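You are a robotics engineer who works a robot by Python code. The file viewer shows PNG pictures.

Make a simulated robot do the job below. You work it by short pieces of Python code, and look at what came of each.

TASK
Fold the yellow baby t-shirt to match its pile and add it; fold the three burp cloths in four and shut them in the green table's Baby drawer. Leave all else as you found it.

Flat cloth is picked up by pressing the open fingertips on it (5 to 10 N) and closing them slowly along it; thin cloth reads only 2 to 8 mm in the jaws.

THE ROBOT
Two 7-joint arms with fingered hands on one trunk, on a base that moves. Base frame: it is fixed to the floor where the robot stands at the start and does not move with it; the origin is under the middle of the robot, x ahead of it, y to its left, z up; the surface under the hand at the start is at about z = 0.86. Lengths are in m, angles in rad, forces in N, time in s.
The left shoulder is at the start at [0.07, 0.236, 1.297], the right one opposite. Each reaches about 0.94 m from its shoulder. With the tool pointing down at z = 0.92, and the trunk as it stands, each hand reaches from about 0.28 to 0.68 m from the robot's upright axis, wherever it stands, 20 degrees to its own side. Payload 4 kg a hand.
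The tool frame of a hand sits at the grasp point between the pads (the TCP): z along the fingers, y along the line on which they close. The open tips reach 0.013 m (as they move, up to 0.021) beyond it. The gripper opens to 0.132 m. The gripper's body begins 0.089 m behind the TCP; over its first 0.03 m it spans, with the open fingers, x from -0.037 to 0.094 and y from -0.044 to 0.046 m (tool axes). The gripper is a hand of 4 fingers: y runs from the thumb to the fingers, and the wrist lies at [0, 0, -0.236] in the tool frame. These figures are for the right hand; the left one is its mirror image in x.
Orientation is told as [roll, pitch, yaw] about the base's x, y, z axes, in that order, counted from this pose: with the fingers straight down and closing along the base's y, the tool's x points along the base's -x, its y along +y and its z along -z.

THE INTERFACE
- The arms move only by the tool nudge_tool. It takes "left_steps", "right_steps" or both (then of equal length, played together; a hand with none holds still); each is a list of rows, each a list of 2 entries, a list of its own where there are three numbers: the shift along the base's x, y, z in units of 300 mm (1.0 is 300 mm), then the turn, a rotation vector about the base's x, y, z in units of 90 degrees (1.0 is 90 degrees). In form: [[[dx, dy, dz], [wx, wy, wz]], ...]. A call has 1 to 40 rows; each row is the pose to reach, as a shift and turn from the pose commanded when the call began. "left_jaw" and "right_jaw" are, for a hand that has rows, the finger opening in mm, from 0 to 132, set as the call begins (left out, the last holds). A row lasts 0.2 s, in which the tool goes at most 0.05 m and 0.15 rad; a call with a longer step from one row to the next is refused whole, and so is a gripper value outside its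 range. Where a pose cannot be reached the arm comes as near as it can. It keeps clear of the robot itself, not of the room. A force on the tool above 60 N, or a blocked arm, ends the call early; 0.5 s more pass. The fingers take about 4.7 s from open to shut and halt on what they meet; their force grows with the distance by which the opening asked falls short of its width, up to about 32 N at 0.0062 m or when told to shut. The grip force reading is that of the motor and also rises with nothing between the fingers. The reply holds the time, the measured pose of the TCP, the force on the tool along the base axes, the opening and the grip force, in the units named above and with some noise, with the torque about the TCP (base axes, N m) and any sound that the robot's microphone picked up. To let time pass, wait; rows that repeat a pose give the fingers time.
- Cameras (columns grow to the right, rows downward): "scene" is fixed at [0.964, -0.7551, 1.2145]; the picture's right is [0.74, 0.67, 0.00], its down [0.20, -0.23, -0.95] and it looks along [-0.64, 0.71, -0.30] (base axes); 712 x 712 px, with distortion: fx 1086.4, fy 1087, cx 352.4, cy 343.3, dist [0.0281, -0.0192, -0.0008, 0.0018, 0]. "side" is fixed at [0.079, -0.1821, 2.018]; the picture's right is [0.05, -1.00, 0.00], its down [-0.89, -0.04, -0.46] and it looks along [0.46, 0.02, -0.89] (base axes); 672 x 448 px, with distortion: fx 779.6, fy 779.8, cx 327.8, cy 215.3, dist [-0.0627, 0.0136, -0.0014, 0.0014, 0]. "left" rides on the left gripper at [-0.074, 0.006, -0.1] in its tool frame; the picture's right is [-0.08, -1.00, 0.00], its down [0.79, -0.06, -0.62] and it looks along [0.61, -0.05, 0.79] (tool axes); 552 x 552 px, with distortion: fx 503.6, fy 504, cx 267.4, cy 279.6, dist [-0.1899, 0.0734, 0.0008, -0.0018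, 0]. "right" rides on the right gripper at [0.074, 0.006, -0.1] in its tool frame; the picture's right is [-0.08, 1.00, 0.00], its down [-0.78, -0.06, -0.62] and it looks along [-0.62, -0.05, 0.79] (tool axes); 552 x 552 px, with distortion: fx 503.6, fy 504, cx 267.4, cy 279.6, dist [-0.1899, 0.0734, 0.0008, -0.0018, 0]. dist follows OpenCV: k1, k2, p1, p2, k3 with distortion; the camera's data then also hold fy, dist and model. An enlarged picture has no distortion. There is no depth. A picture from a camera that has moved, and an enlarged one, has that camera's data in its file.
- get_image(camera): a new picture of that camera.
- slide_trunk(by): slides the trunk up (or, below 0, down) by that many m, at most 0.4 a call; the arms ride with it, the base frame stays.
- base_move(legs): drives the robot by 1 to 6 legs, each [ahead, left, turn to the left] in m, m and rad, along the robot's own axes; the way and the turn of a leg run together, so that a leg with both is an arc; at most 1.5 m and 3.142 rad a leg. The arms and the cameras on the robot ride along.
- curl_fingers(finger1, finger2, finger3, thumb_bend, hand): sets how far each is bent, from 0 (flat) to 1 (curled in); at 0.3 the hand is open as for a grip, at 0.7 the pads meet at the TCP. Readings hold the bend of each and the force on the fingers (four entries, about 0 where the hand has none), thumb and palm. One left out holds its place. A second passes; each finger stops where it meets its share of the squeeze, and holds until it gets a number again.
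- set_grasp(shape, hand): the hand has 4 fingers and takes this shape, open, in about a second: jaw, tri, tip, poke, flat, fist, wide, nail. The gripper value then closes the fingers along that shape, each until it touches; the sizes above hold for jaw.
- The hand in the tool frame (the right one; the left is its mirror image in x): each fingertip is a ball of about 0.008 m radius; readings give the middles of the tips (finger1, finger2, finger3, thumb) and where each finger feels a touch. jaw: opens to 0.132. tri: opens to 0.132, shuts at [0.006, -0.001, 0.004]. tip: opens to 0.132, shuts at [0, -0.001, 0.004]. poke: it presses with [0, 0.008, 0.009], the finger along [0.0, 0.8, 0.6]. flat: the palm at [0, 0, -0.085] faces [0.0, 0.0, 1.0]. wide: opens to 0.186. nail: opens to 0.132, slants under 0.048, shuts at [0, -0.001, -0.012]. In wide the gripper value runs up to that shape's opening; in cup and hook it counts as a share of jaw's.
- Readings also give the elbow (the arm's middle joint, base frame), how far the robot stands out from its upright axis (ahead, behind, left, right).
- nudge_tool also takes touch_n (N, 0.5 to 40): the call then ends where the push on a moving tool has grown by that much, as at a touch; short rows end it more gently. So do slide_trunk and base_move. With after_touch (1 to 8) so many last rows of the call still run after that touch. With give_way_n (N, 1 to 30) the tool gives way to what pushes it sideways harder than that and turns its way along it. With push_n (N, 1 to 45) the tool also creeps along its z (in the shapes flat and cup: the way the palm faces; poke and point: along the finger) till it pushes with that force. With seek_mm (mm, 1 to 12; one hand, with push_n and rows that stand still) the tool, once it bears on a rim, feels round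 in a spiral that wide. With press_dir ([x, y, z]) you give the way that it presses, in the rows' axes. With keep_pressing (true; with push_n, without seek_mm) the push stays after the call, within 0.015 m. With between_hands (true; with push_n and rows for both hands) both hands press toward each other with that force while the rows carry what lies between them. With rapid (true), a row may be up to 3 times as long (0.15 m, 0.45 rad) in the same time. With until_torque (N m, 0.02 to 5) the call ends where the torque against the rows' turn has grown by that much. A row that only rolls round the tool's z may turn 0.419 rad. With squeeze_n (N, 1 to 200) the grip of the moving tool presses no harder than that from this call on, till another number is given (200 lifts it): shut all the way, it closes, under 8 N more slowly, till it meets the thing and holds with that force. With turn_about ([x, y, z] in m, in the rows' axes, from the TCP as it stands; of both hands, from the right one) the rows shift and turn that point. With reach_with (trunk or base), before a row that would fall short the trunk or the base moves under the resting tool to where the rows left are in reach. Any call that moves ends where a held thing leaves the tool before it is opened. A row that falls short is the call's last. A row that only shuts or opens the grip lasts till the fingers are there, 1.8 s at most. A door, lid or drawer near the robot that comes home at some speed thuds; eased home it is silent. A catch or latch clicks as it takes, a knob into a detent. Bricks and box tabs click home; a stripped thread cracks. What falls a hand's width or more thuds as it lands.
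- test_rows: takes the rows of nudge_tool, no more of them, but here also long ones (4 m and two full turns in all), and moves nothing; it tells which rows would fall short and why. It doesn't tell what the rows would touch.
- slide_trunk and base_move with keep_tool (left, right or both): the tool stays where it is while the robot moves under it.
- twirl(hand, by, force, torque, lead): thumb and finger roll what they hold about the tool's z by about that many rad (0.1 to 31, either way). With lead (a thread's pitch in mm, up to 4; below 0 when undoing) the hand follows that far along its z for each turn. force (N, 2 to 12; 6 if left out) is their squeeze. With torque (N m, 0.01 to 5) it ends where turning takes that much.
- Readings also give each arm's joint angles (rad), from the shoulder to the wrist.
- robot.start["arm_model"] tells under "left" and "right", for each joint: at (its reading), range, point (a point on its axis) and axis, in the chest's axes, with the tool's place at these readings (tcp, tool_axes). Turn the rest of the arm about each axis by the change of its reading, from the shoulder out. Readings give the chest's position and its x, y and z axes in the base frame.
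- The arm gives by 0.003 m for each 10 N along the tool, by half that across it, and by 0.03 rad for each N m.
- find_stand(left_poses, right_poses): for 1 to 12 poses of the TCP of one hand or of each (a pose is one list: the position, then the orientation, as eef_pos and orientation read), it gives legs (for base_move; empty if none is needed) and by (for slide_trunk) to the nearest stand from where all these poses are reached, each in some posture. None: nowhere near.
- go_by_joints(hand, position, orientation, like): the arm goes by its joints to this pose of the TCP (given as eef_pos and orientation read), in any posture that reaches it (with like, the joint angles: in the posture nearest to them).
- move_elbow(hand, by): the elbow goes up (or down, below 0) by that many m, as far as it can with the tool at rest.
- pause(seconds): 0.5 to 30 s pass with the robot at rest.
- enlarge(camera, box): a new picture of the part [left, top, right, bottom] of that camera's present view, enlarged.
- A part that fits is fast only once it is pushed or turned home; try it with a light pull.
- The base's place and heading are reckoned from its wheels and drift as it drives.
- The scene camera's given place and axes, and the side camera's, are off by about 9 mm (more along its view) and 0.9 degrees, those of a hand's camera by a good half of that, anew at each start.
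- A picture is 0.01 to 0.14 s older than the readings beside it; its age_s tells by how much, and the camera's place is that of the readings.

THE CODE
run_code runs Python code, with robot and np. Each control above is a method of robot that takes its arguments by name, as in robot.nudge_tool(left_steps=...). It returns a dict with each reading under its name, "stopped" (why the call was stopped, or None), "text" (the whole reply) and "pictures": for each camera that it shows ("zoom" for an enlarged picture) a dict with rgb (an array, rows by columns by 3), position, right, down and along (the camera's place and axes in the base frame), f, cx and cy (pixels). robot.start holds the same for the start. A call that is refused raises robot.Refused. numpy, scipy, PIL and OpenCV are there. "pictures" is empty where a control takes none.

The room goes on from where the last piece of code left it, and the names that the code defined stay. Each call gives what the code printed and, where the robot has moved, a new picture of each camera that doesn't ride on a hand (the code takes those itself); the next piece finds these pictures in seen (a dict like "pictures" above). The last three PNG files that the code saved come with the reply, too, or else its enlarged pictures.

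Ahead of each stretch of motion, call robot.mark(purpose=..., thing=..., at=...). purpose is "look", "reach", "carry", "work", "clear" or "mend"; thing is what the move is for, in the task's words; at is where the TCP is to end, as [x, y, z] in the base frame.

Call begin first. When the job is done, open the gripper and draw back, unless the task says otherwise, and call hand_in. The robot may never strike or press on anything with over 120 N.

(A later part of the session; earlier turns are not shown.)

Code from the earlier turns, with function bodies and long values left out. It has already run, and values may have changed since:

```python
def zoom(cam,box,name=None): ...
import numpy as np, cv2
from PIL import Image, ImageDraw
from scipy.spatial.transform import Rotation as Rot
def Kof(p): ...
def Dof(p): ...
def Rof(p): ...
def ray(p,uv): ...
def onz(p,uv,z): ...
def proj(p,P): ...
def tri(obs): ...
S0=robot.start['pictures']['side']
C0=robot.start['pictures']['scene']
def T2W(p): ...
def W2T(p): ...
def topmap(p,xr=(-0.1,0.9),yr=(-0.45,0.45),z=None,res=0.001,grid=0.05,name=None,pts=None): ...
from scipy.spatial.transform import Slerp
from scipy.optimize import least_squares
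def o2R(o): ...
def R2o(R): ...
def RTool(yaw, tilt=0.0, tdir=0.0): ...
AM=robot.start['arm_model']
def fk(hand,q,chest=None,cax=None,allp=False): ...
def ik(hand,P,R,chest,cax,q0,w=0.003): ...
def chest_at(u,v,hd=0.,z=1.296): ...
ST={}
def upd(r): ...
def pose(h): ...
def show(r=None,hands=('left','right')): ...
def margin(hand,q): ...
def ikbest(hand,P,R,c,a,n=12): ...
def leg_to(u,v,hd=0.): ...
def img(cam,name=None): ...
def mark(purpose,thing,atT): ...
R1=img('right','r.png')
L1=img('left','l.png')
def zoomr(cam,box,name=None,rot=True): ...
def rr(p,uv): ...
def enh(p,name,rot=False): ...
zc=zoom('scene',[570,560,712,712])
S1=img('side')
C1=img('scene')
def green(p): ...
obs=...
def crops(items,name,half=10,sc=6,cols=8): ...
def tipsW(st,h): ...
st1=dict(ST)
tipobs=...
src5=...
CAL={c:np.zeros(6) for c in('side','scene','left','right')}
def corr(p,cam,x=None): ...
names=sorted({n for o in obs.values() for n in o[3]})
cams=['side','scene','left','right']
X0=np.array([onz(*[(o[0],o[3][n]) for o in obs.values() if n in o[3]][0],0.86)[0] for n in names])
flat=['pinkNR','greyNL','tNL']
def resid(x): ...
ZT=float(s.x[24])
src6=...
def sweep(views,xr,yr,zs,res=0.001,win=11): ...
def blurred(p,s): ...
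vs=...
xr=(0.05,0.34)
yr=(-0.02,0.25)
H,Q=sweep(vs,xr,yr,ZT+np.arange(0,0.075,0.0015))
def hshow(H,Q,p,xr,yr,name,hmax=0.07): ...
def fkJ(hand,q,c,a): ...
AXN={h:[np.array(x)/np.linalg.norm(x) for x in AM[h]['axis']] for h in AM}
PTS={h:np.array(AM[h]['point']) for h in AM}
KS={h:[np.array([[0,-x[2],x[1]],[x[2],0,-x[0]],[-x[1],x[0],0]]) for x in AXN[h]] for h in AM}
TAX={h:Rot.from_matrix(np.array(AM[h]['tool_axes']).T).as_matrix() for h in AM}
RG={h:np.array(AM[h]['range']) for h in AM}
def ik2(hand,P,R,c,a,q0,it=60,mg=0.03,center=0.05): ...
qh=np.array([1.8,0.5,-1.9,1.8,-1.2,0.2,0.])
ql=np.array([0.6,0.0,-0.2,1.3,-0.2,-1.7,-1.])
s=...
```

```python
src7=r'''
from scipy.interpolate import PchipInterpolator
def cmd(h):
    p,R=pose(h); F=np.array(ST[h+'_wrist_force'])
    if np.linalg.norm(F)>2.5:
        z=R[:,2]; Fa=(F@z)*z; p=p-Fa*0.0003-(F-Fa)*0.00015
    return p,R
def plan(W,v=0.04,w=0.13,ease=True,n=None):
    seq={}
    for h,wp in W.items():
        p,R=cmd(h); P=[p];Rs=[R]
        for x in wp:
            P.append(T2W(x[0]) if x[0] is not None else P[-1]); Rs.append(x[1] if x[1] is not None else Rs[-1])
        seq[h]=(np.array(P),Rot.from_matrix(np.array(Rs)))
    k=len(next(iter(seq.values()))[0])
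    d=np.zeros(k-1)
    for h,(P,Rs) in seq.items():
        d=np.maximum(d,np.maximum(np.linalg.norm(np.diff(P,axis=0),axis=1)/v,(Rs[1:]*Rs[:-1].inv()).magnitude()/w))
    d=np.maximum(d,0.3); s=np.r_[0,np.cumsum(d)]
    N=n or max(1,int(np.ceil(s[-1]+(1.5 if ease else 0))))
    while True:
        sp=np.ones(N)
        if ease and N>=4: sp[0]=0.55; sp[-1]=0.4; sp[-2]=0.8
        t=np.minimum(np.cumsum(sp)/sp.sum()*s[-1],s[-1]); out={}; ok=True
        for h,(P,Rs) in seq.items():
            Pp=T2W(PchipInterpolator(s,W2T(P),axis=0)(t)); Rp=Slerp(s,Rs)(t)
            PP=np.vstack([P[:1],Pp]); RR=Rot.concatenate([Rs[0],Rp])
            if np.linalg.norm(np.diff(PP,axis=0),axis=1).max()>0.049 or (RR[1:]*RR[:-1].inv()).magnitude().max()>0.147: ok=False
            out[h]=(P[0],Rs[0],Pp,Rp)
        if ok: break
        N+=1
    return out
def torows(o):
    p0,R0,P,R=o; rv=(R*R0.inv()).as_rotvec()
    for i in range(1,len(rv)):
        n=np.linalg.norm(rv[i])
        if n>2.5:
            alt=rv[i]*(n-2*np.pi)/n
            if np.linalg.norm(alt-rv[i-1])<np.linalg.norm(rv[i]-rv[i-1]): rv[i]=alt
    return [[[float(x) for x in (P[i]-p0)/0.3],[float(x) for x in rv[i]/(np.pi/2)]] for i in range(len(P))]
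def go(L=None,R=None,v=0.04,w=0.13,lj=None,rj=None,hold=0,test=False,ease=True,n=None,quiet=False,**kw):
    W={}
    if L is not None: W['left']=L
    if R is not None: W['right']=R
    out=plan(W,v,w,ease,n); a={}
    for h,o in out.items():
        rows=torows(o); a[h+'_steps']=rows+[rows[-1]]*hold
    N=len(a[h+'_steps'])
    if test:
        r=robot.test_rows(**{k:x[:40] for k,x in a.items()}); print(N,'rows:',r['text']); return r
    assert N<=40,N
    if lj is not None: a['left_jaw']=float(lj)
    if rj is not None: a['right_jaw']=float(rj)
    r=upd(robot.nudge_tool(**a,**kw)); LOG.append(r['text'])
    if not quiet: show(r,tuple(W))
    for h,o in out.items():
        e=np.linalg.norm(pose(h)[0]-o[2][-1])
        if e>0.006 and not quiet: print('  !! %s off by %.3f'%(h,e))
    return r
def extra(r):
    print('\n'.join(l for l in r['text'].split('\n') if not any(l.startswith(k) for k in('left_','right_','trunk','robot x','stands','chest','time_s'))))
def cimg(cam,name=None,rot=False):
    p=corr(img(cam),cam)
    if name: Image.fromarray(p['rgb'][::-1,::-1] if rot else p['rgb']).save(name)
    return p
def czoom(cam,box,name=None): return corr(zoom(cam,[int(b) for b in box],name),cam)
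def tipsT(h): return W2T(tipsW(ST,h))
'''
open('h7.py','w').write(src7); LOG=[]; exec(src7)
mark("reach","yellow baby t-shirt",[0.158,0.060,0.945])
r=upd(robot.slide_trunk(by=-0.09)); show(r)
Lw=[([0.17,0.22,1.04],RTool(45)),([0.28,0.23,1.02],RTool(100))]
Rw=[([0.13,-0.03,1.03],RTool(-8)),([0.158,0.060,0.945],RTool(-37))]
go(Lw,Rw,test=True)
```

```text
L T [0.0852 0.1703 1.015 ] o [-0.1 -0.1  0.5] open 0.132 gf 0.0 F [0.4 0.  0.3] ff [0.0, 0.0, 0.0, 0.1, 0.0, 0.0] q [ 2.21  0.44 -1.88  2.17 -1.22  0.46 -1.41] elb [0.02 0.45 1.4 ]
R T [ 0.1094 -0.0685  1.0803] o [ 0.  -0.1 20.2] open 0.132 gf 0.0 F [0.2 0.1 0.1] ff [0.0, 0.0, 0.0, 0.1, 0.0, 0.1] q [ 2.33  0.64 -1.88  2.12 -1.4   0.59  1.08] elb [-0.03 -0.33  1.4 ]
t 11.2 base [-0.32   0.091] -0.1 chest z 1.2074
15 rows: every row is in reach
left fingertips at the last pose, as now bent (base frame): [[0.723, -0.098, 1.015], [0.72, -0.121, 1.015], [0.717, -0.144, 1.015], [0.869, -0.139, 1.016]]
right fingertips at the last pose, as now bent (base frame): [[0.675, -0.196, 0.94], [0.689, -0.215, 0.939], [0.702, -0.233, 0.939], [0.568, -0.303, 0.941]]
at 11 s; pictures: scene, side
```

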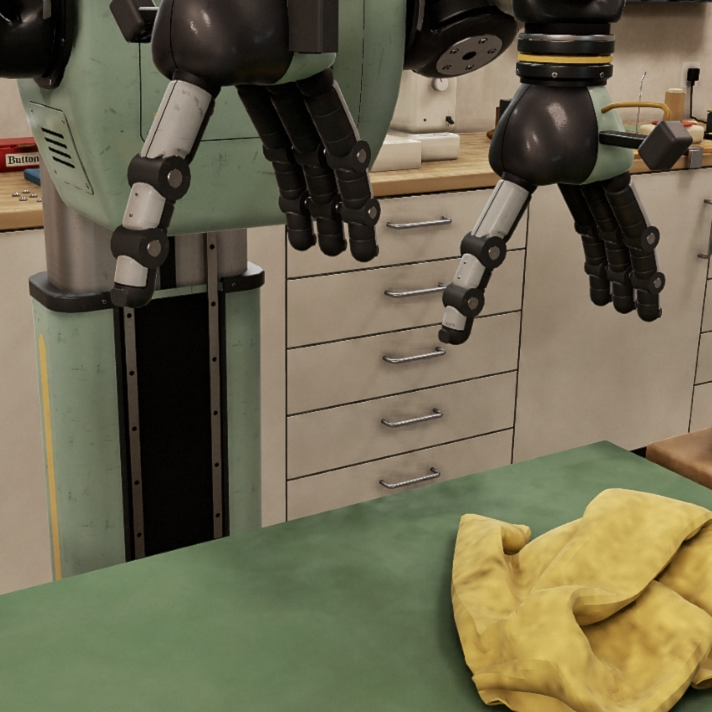

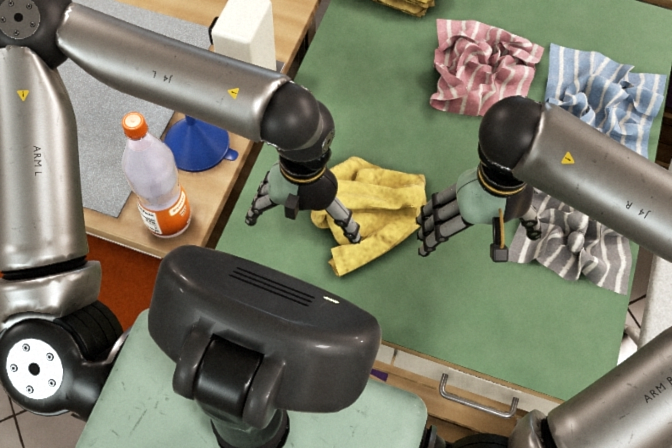

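```python
zb=czoom('side',[100,100,220,270],'z1.png')
X,res=tri([(corr(S0,'side'),[191,262]),(corr(L1,'left'),[22,108])]); print('left table corner',W2T(X),res)
zw=czoom('side',[190,0,300,125],'z2.png')
Image.fromarray(cv2.resize(S0['rgb'][0:150,180:330],None,fx=5,fy=5,interpolation=cv2.INTER_CUBIC)).save('z3.png')
```

```text
left table corner [0.02753408 0.3518093  0.84818453] [np.float64(0.00397760412291884), np.float64(0.0039776041229187134)]
at 11 s; pictures: z1.png, z2.png, z3.png
```

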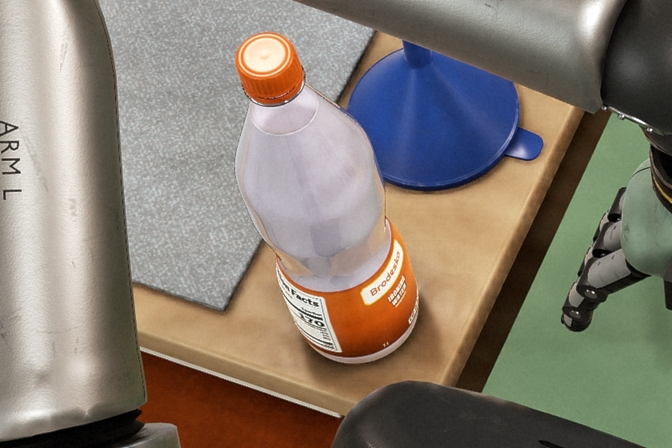

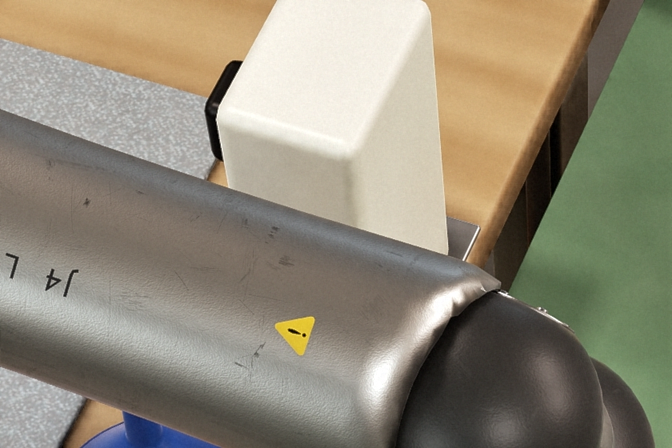

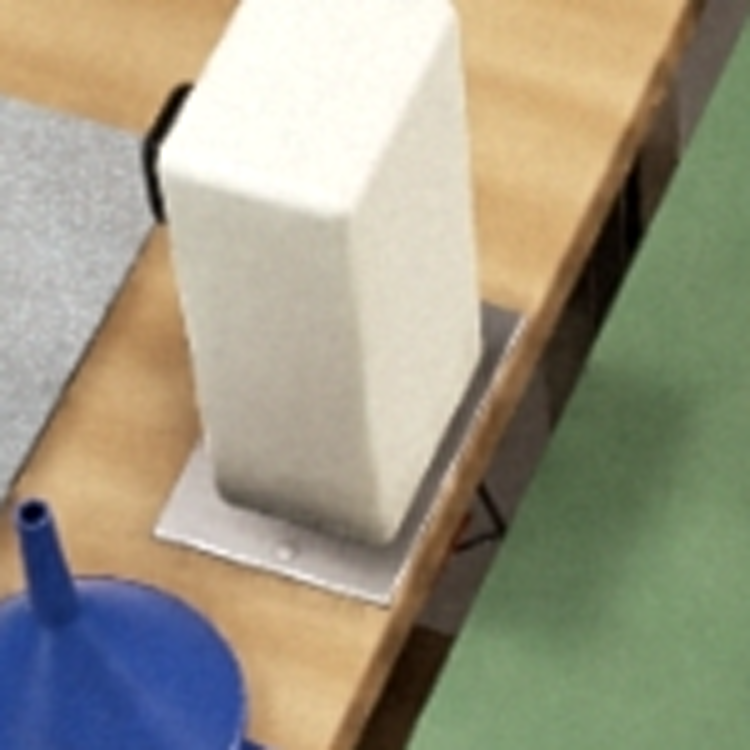

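```python
def height(p,base,top,z0):
    B=onz(p,base,z0)[0]; best=min(((np.linalg.norm(onz(p,top,z)[0][:2]-B[:2]),z) for z in np.arange(z0,1.4,0.002)))
    return np.round(W2T(B),3),best
print('bottle',height(zb,[358,305],[266,57],0.853))
S0c=corr(S0,'side')
print('box',height(S0c,[180+388/5,543/5],[180+348/5,215/5],0.858), W2T(onz(S0c,[180+480/5,360/5],0.858)))
print('funnel',height(S0c,[196,143],[186.5,102.5],0.853))
def segd(p,a,b):
    t=np.clip((p-a)@(b-a)/((b-a)@(b-a)),0,1); return np.linalg.norm(p-a-t*(b-a))
OBST=[(np.array([0.085,0.425,z]),r) for z,r in ((1.125,0.018),(1.08,0.03),(1.04,0.042),(0.98,0.042),(0.92,0.042))]+[(np.array([u,0.385,z]),0.02) for u in (0.35,0.39,0.43) for z in (1.02,0.96)]
def clear(pts):
    p=W2T(pts); segs=[(p[1],p[3],0.065),(p[3],p[4],0.06),(p[4],p[5],0.055)]
    return min(segd(o,a,b)-r-r2 for o,r in OBST for a,b,r2 in segs)
def chestnow(): return np.array(ST['chest position']),np.array(ST['chest axes']).T
c,a=chestnow(); qq=np.array(ST['left_joint angles'])
print('now',clear(fkJ('left',qq,c,a)[3]))
for p,R in Lw+[([0.28,0.12,0.95],RTool(100)),([0.28,0.09,0.87],RTool(100)),([0.1,0.2,0.87],RTool(100)),([0.1,0.28,0.87],RTool(0)),([0.38,0.18,0.87],RTool(0))]:
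    qq,e,eo,pts=ik2('left',T2W(p),R,c,a,qq); print(p,round(e,4),np.round(qq,2),np.round(W2T(pts[3]),2),round(clear(pts),3))
```

```text
bottle (array([0.093, 0.426, 0.853]), (np.float64(0.0023843143332264085), np.float64(1.1330000000000002)))
box (array([0.344, 0.362, 0.858]), (np.float64(0.0012002107809174836), np.float64(1.04))) [[0.43206749 0.36024614 0.858     ]]
funnel (array([0.242, 0.44 , 0.853]), (np.float64(0.002251859303093248), np.float64(0.9750000000000001)))
now 0.17790300963235808
[0.17, 0.22, 1.04] 0.0 [ 2.34  0.43 -2.15  1.91 -1.14  0.58 -0.96] [-0.01  0.45  1.42] 0.196
[0.28, 0.23, 1.02] 0.0 [ 2.19  0.26 -2.26  1.44 -1.16  0.65 -0.29] [0.04 0.39 1.39] 0.171
[0.28, 0.12, 0.95] 0.0 [ 2.02  0.03 -2.2   1.3  -1.09  0.59 -0.13] [0.07 0.31 1.34] 0.149
[0.28, 0.09, 0.87] 0.0 [ 1.86 -0.06 -2.23  1.2  -1.02  0.51 -0.1 ] [0.08 0.28 1.29] 0.126
[0.1, 0.2, 0.87] 0.0 [ 1.98  0.41 -2.16  2.12 -1.03  0.12  0.23] [0.06 0.44 1.32] 0.086
[0.1, 0.28, 0.87] 0.0 [ 2.03  0.64 -2.24  2.19 -1.06  0.09 -1.7 ] [0.02 0.52 1.32] 0.047
[0.38, 0.18, 0.87] 0.0 [ 1.67 -0.16 -2.4   0.51 -1.18  0.77 -2.36] [0.09 0.25 1.22] 0.108
at 11 s; pictures: none, as the robot has not moved
```

```python
OBST=[(np.array([0.093,0.426,z]),r) for z,r in ((1.117,0.018),(1.08,0.03),(1.04,0.042),(0.98,0.042),(0.92,0.042))]+[(np.array([u,0.382,z]),0.02) for u in (0.36,0.39,0.42) for z in (1.025,0.96)]
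r=go(Lw,Rw,lj=66,rj=38)
print(ST['left_fingertips'],ST['right_fingertips'],ST['left_bend'],ST['right_bend'])
R2=cimg('right','r.png'); L2=cimg('left','l.png')
```

```text
L T [0.2799 0.2304 1.0195] o [  0.1   0.  100. ] open 0.066 gf 0.2 F [-0.2  0.1  0.1] ff [0.1, 0.0, 0.0, 0.1, 0.1, 0.0] q [ 2.14  0.3  -2.15  1.44 -1.26  0.59 -0.34] elb [0.04 0.41 1.38]
R T [0.1585 0.0598 0.9444] o [ -0.2  -0.2 -37. ] open 0.0386 gf 0.1 F [0.2 0.2 0.1] ff [0.0, 0.0, 0.0, 0.1, 0.1, 0.1] q [ 2.04  0.24 -1.99  1.85 -1.16  0.35  2.24] elb [ 0.06 -0.2   1.35]
t 15.1 base [-0.32   0.091] -0.1 chest z 1.2065
[[-0.023, 0.0416, 0.0056], [-0.0003, 0.0416, 0.0055], [0.023, 0.0409, 0.0051], [0.0004, -0.0435, 0.0028]] [[0.0226, 0.0274, 0.0053], [0.0003, 0.0274, 0.005], [-0.0235, 0.0264, 0.005], [0.0002, -0.0287, 0.003]] [0.5, 0.5, 0.5, 0.5] [0.59, 0.59, 0.59, 0.58]
at 15 s; pictures: scene, side, r.png, l.png
```

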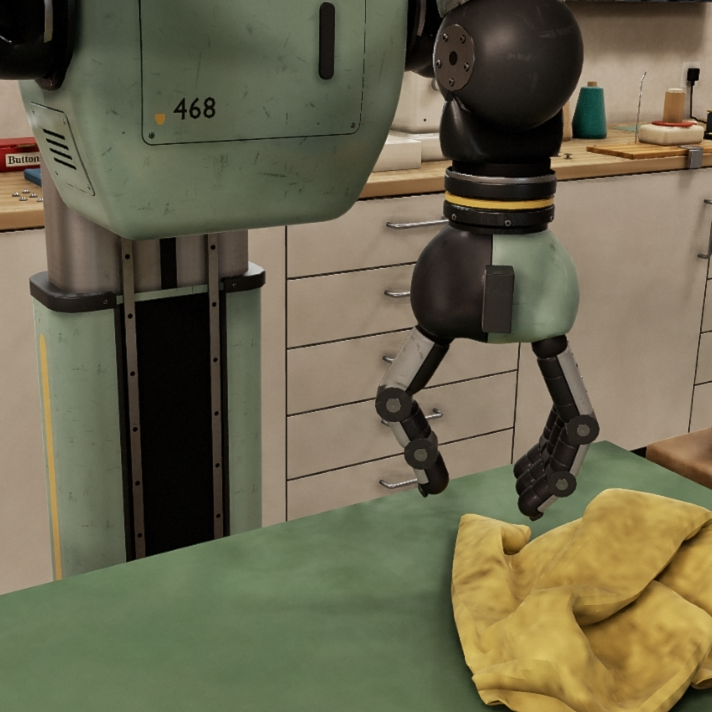

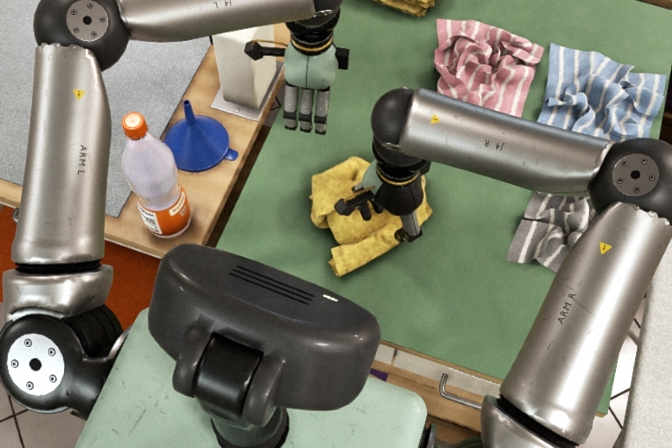

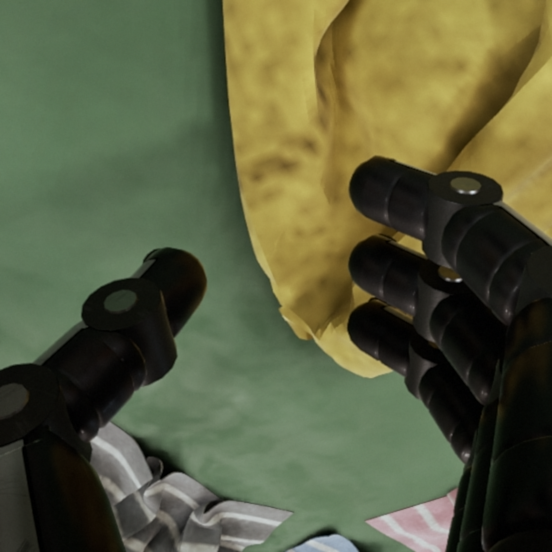

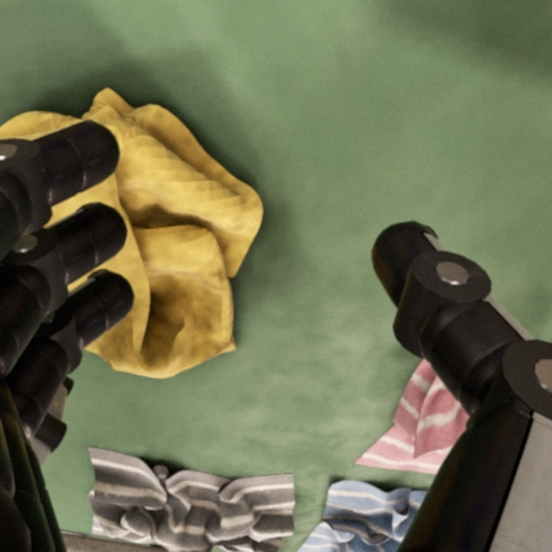

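```python
def overlay(p,ptsT,name,rad=0.008,cols=None,sc=1.5):
    im=cv2.resize(p['rgb'],None,fx=sc,fy=sc,interpolation=cv2.INTER_CUBIC)
    for i,q in enumerate(np.array(ptsT).reshape(-1,3)):
        W=T2W(q); uv=proj(p,W)[0]; d=np.linalg.norm(W-p['position'])
        if np.all(np.abs(uv)<3000): cv2.circle(im,tuple(int(round((x+0.5)*sc-0.5)) for x in uv),max(2,int(rad*p['f']/d*sc)),(255,0,0) if cols is None else cols[i],1,cv2.LINE_AA)
    Image.fromarray(im).save(name)
tp=tipsT('right'); td=tp.copy(); td[:,2]=ZT+0.010
overlay(R2,np.vstack([tp,td]),'r.png',cols=[(0,255,255)]*4+[(255,0,0)]*4)
overlay(L2,tipsT('left'),'l.png')
zl=czoom('left',[70,80,290,390]); enh(zl,'z3.png')
```

```text
at 15 s; pictures: r.png, l.png, z3.png
```

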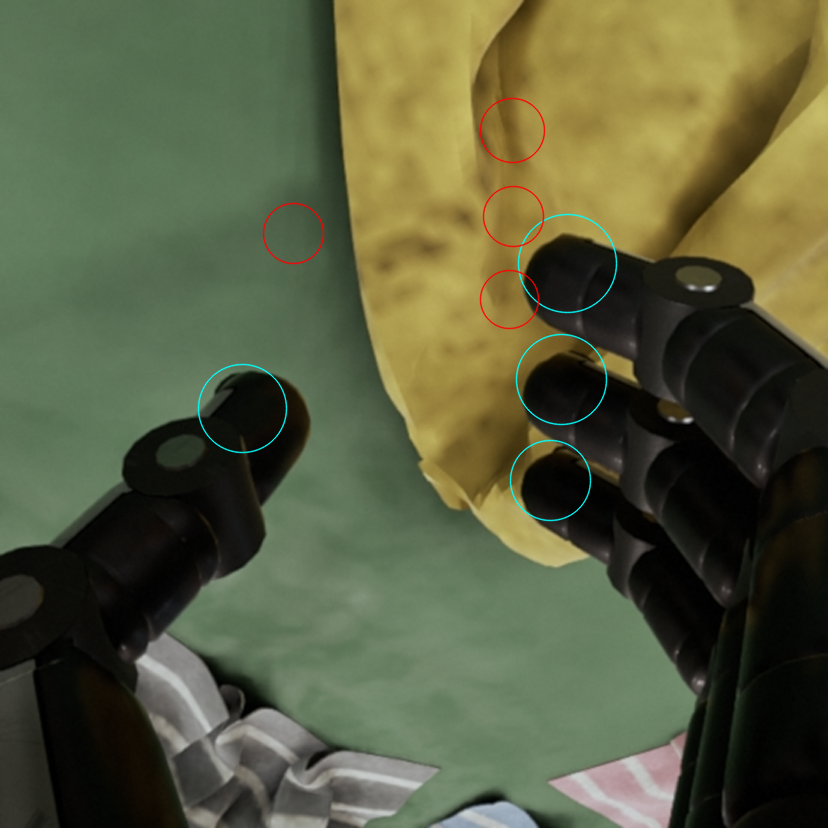

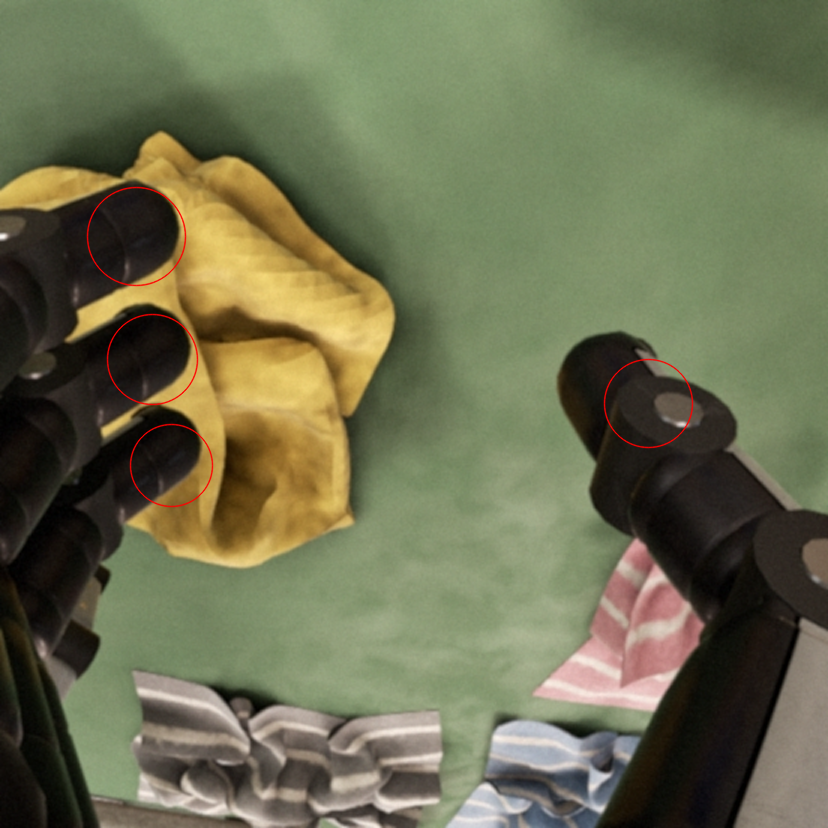

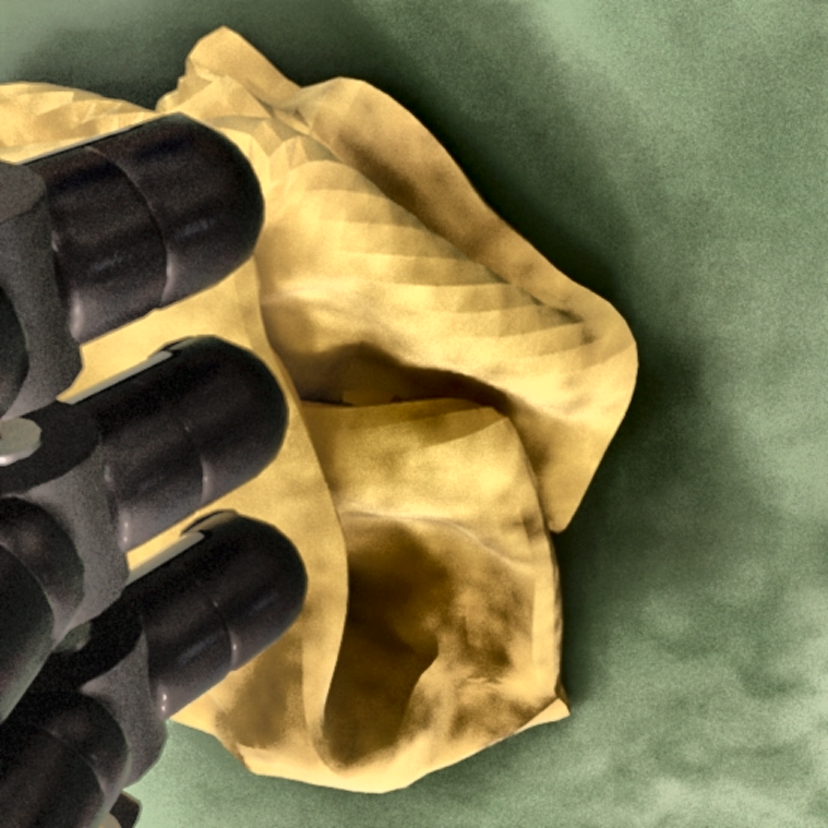

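```python
mark("reach","yellow baby t-shirt",[0.1545,0.055,0.872])
r=go(R=[([0.1545,0.055,0.91],RTool(-37)),([0.1545,0.055,0.881],RTool(-37))],v=0.02)
def still(hands,n,**kw):
    a={h+'_steps':[[[0.,0.,0.],[0.,0.,0.]]]*n for h in hands}
    r=upd(robot.nudge_tool(**a,**kw)); LOG.append(r['text']); show(r,hands); extra(r); return r
r=still(['right'],5,push_n=6)
print(ST['right_fingertips'])
R3=cimg('right','r.png')
```

```text
R T [0.154  0.0547 0.881 ] o [  0.1   0.4 -37. ] open 0.0386 gf 0.1 F [0.1 0.2 0.2] ff [0.0, 0.0, 0.0, 0.0, 0.0, 0.0] q [ 1.93  0.23 -2.06  1.85 -1.09  0.23  2.24] elb [ 0.08 -0.2   1.32]
t 16.4 base [-0.32   0.091] -0.1 chest z 1.2071
R T [0.1548 0.055  0.8749] o [  0.4   0.3 -37. ] open 0.0386 gf 0.0 F [ 0.5 -0.   4.5] ff [0.1, 0.1, 0.0, 0.0, 0.0, 0.0] q [ 1.92  0.23 -2.06  1.85 -1.08  0.21  2.23] elb [ 0.08 -0.2   1.31]
t 17.6 base [-0.32   0.091] -0.1 chest z 1.2072
right joints allow a turn about the tool's z of: [0.873, -5.411]
[[0.0231, 0.0261, 0.0055], [-0.0005, 0.0261, 0.0044], [-0.0233, 0.0263, 0.0048], [0.0002, -0.0287, 0.003]]
at 18 s; pictures: scene, side, r.png
```

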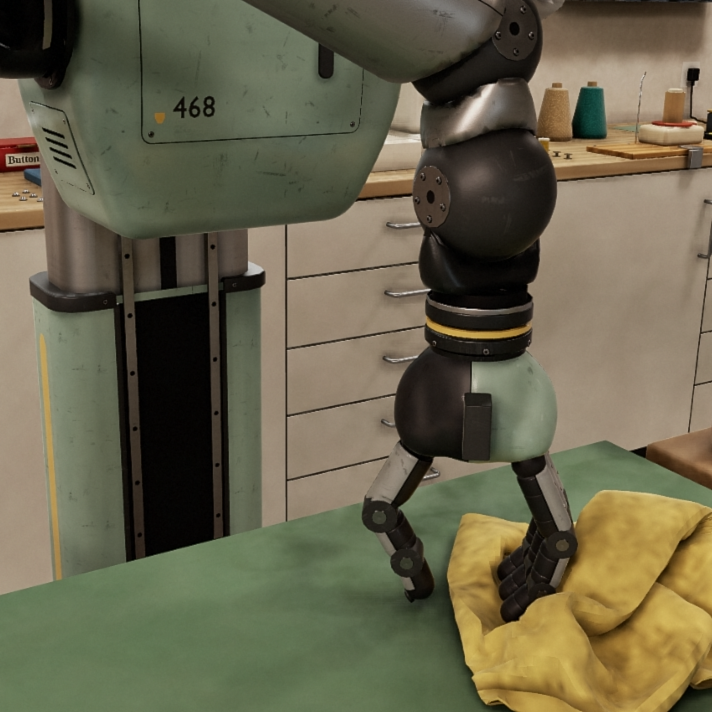

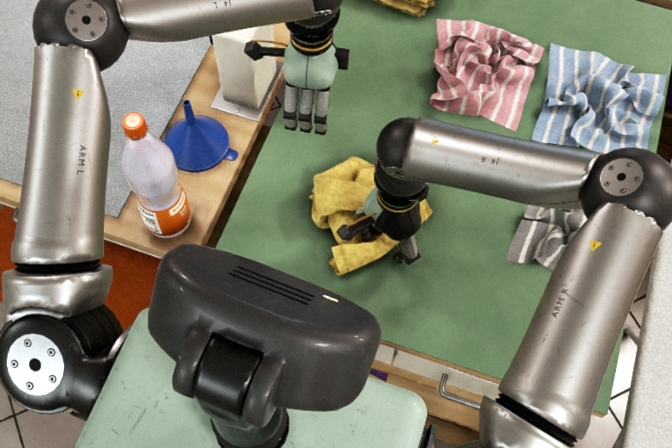

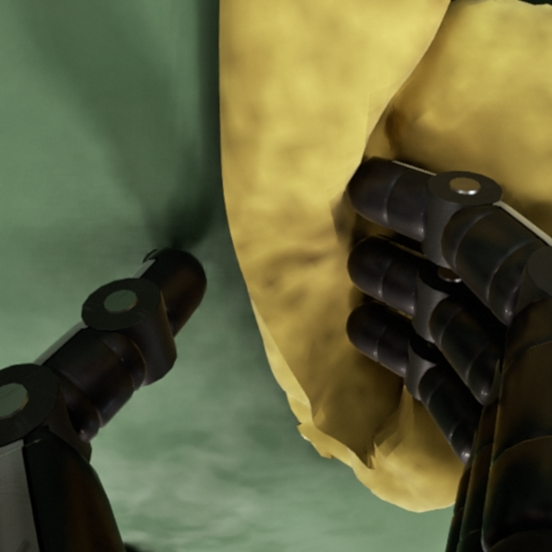

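```python
r=still(['right'],9,push_n=6,right_jaw=0)
print(ST['right_fingertips'])
R3=cimg('right','r.png'); L3=cimg('left','l.png')
```

```text
R T [0.1541 0.055  0.8757] o [  0.4   0.3 -37. ] open 0.0 gf 32.0 F [-0.7 -1.1  6.8] ff [0.0, 0.2, 0.0, 0.0, 0.0, 0.0] q [ 1.92  0.23 -2.06  1.85 -1.08  0.21  2.23] elb [ 0.08 -0.2   1.31]
t 22.0 base [-0.32   0.091] -0.1 chest z 1.2071
right joints allow a turn about the tool's z of: [0.873, -5.411]
[[0.0231, -0.0115, -0.0015], [0.0003, 0.0165, 0.0065], [-0.0234, -0.0095, -0.0024], [0.0002, -0.0012, 0.0009]]
at 22 s; pictures: scene, side, r.png, l.png
```

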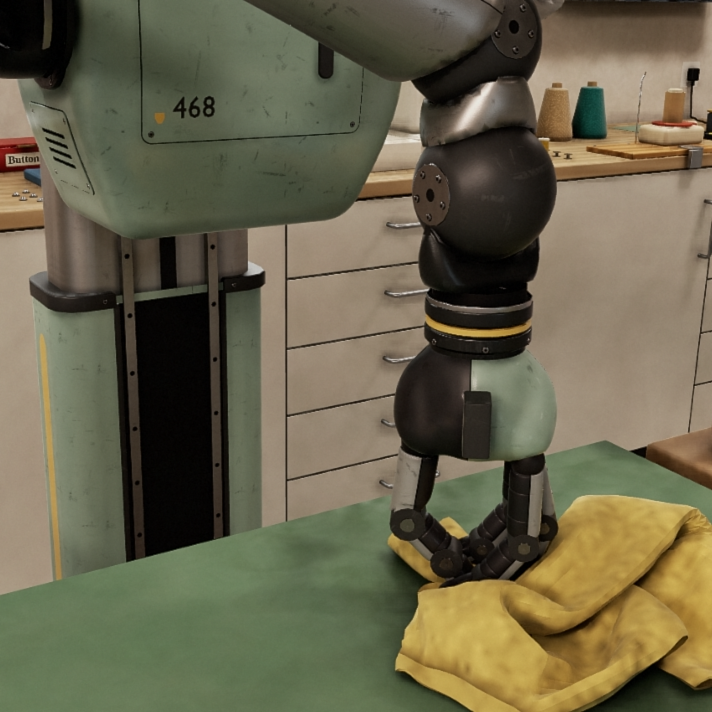

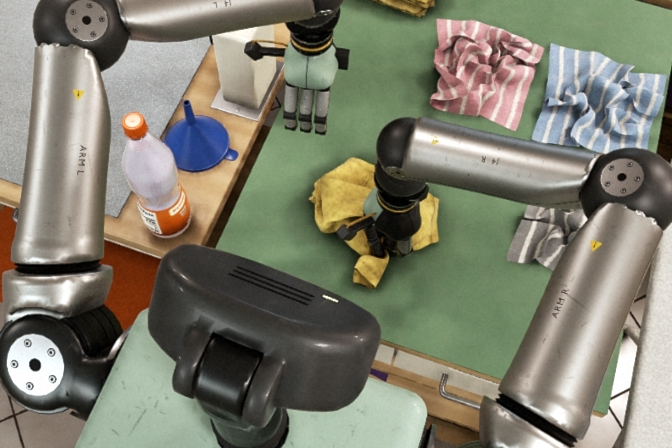

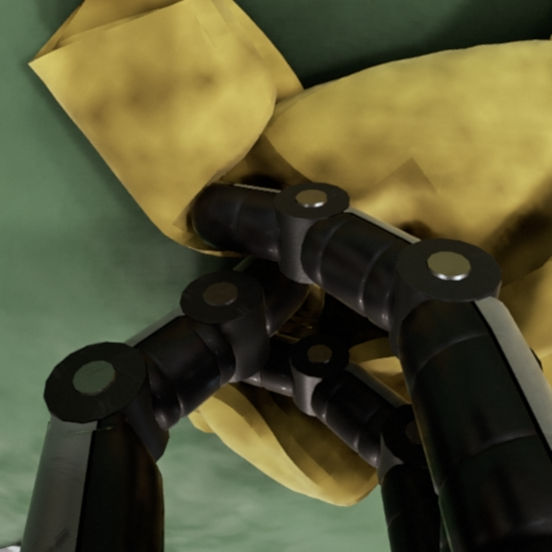

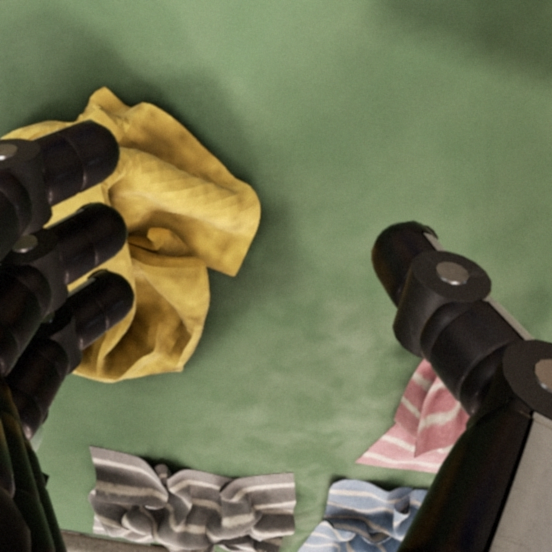

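```python
mark("work","yellow baby t-shirt",[0.135,0.03,0.925])
r=go(R=[([0.15,0.05,0.895],RTool(-37)),([0.135,0.03,0.925],RTool(-30))],v=0.015); extra(r)
print(ST['right_fingertips'])
R3=cimg('right','r.png'); L3=cimg('left','l.png')
```

```text
R T [0.1354 0.0297 0.9241] o [ -0.2  -0.1 -30.4] open 0.0 gf 31.8 F [ 0.3  0.2 -0.1] ff [0.1, 0.0, 0.1, 0.1, 0.1, 0.0] q [ 2.02  0.32 -2.02  1.98 -1.14  0.28  2.15] elb [ 0.06 -0.23  1.34]
t 23.8 base [-0.32   0.091] -0.1 chest z 1.2073
right joints allow a turn about the tool's z of: [0.873, -5.236]
[[0.0225, -0.0139, -0.0031], [-0.0005, 0.0211, 0.0101], [-0.0234, -0.0139, -0.0027], [0.0002, 0.008, -0.0019]]
at 24 s; pictures: scene, side, r.png, l.png
```

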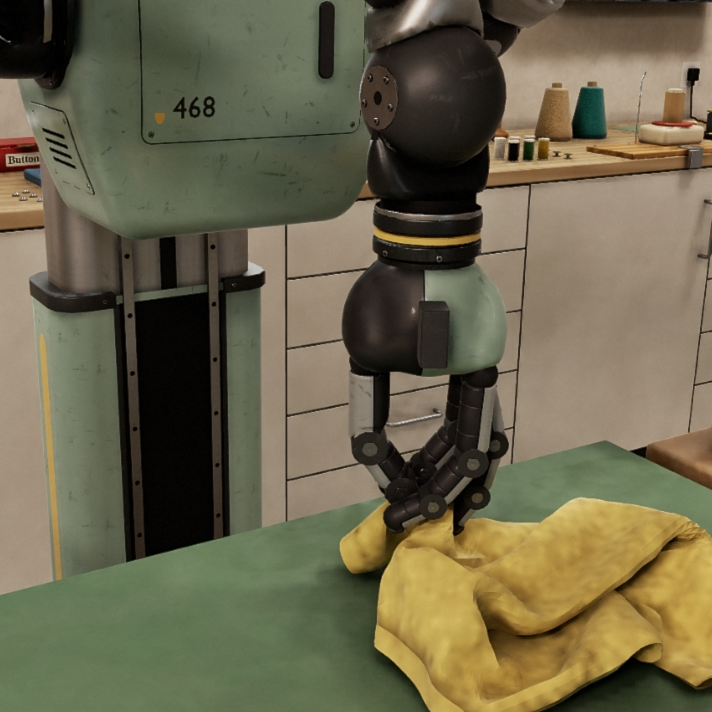

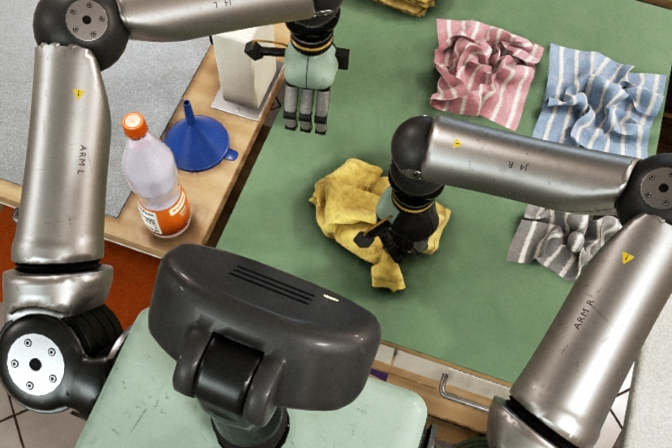

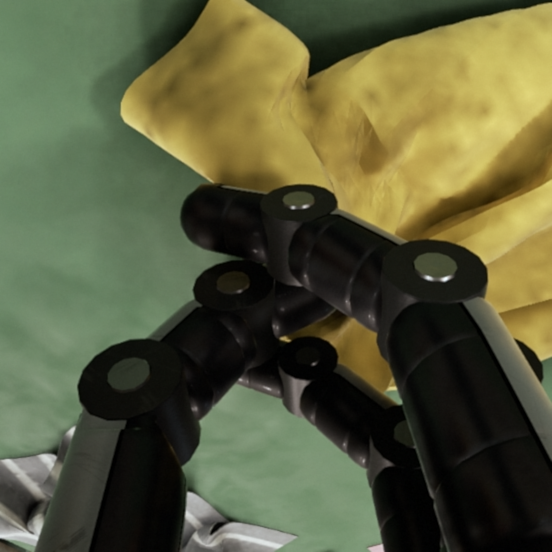

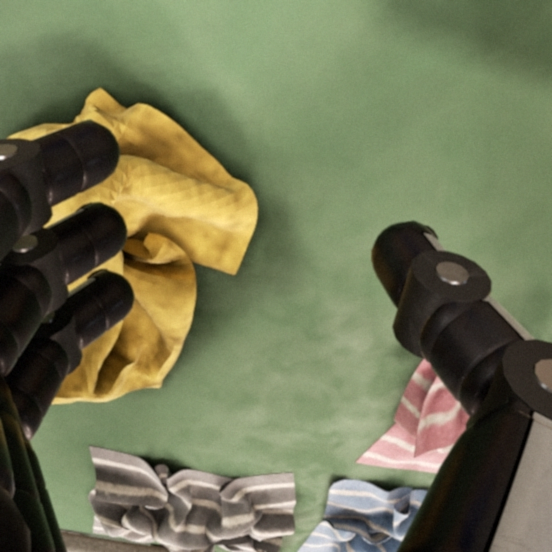

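```python
zl=czoom('left',[50,190,260,420]); enh(zl,'z1.png')
zc=czoom('scene',[400,540,712,712]); enh(zc,'z2.png')
topmap(L3,xr=(0.08,0.36),yr=(-0.05,0.25),res=0.0004,z=ZT+0.015,name='m1.png');
```

```text
at 24 s; pictures: z1.png, z2.png, m1.png
```

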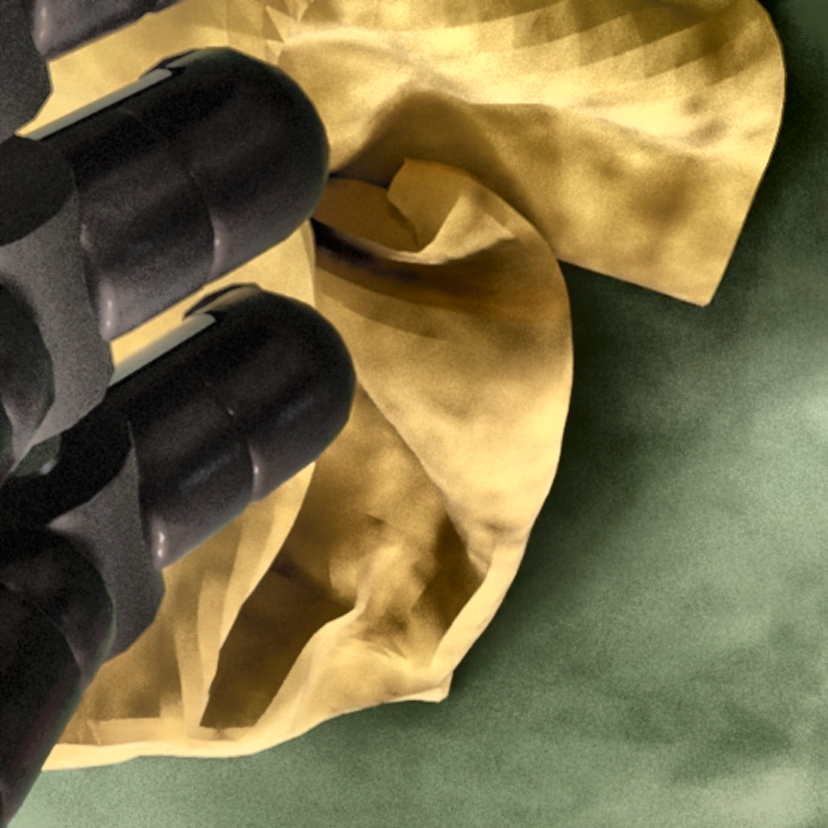

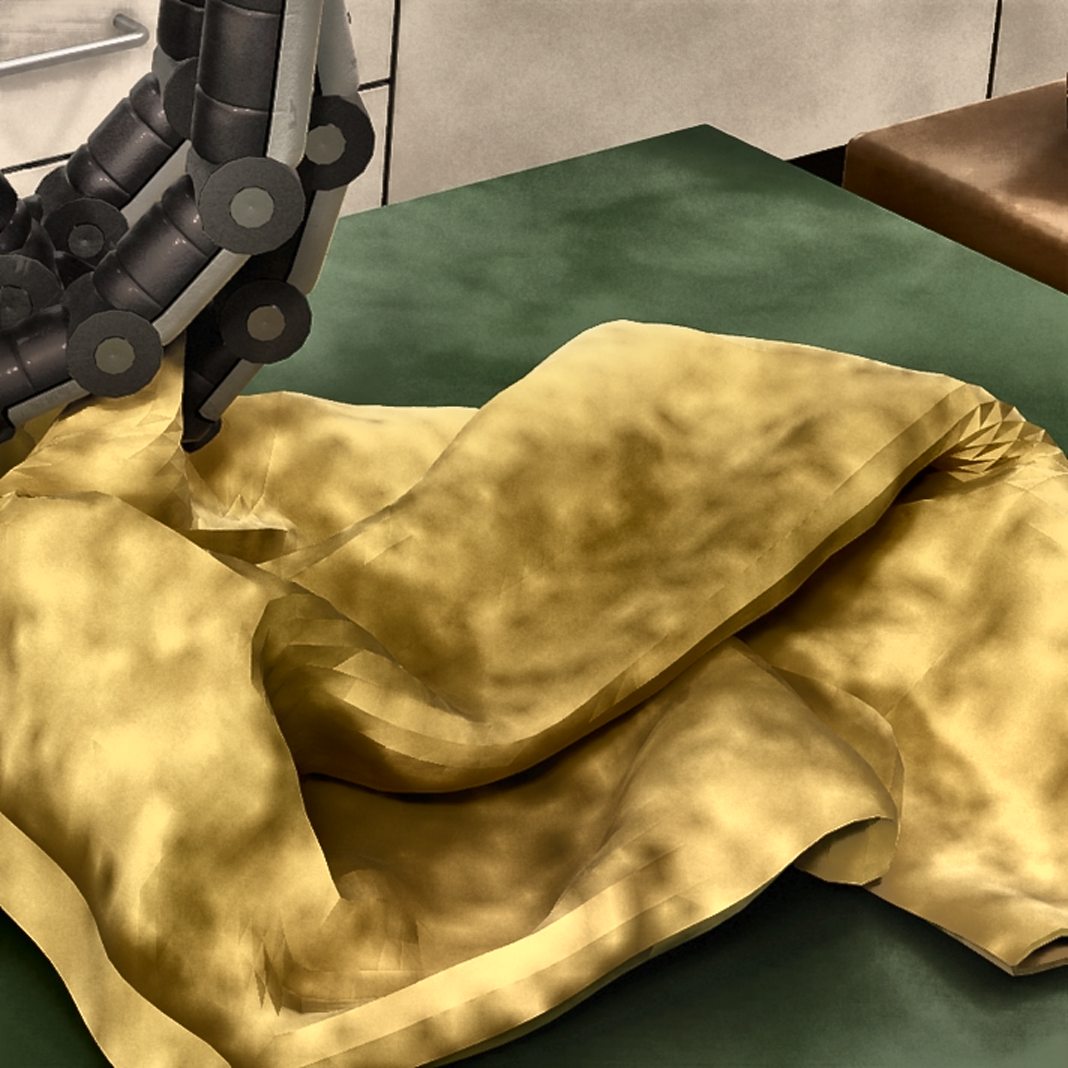

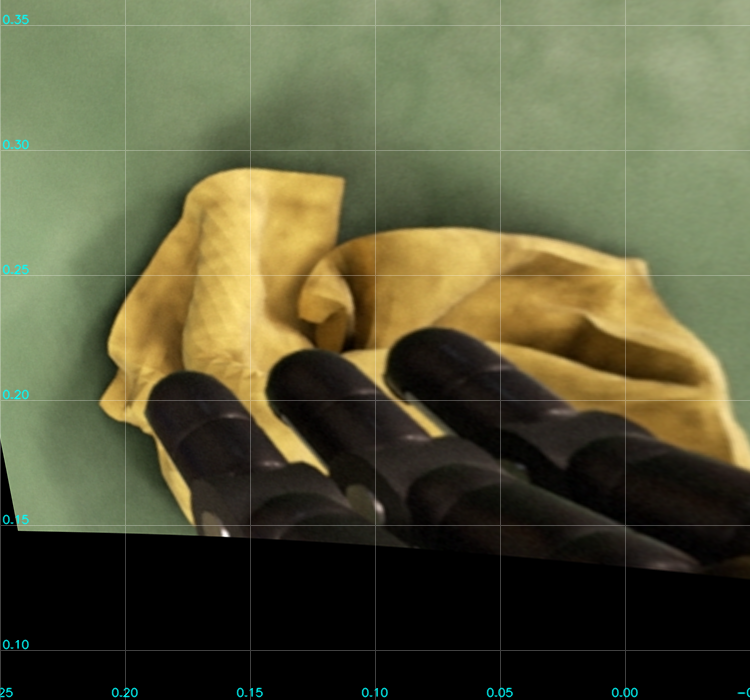

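```python
mark("reach","yellow baby t-shirt",[0.266,0.078,0.874])
Lw=[([0.275,0.12,0.975],RTool(95)),([0.268,0.078,0.925],RTool(90))]
go(Lw,test=True)
r=go(Lw,lj=32,v=0.03); extra(r)
L4=cimg('left')
tp=tipsT('left'); td=tp.copy(); td[:,2]=ZT+0.012
overlay(L4,np.vstack([tp,td]),'l.png',cols=[(0,255,255)]*4+[(255,0,0)]*4)
```

```text
7 rows: every row is in reach
left fingertips at the last pose, as now bent (base frame): [[0.706, -0.239, 0.919], [0.7, -0.261, 0.919], [0.693, -0.283, 0.92], [0.78, -0.285, 0.922]]
L T [0.2677 0.078  0.9252] o [-0.1  0.  90. ] open 0.031 gf 0.2 F [-0.1  0.9  0.2] ff [0.0, 0.0, 0.0, 0.0, 0.0, 0.1] q [ 1.93 -0.02 -2.1   1.28 -1.16  0.49 -0.27] elb [0.08 0.29 1.32]
t 26.8 base [-0.32   0.091] -0.1 chest z 1.2071
left joints allow a turn about the tool's z of: [1.222, -3.316]
at 27 s; pictures: scene, side, l.png
```

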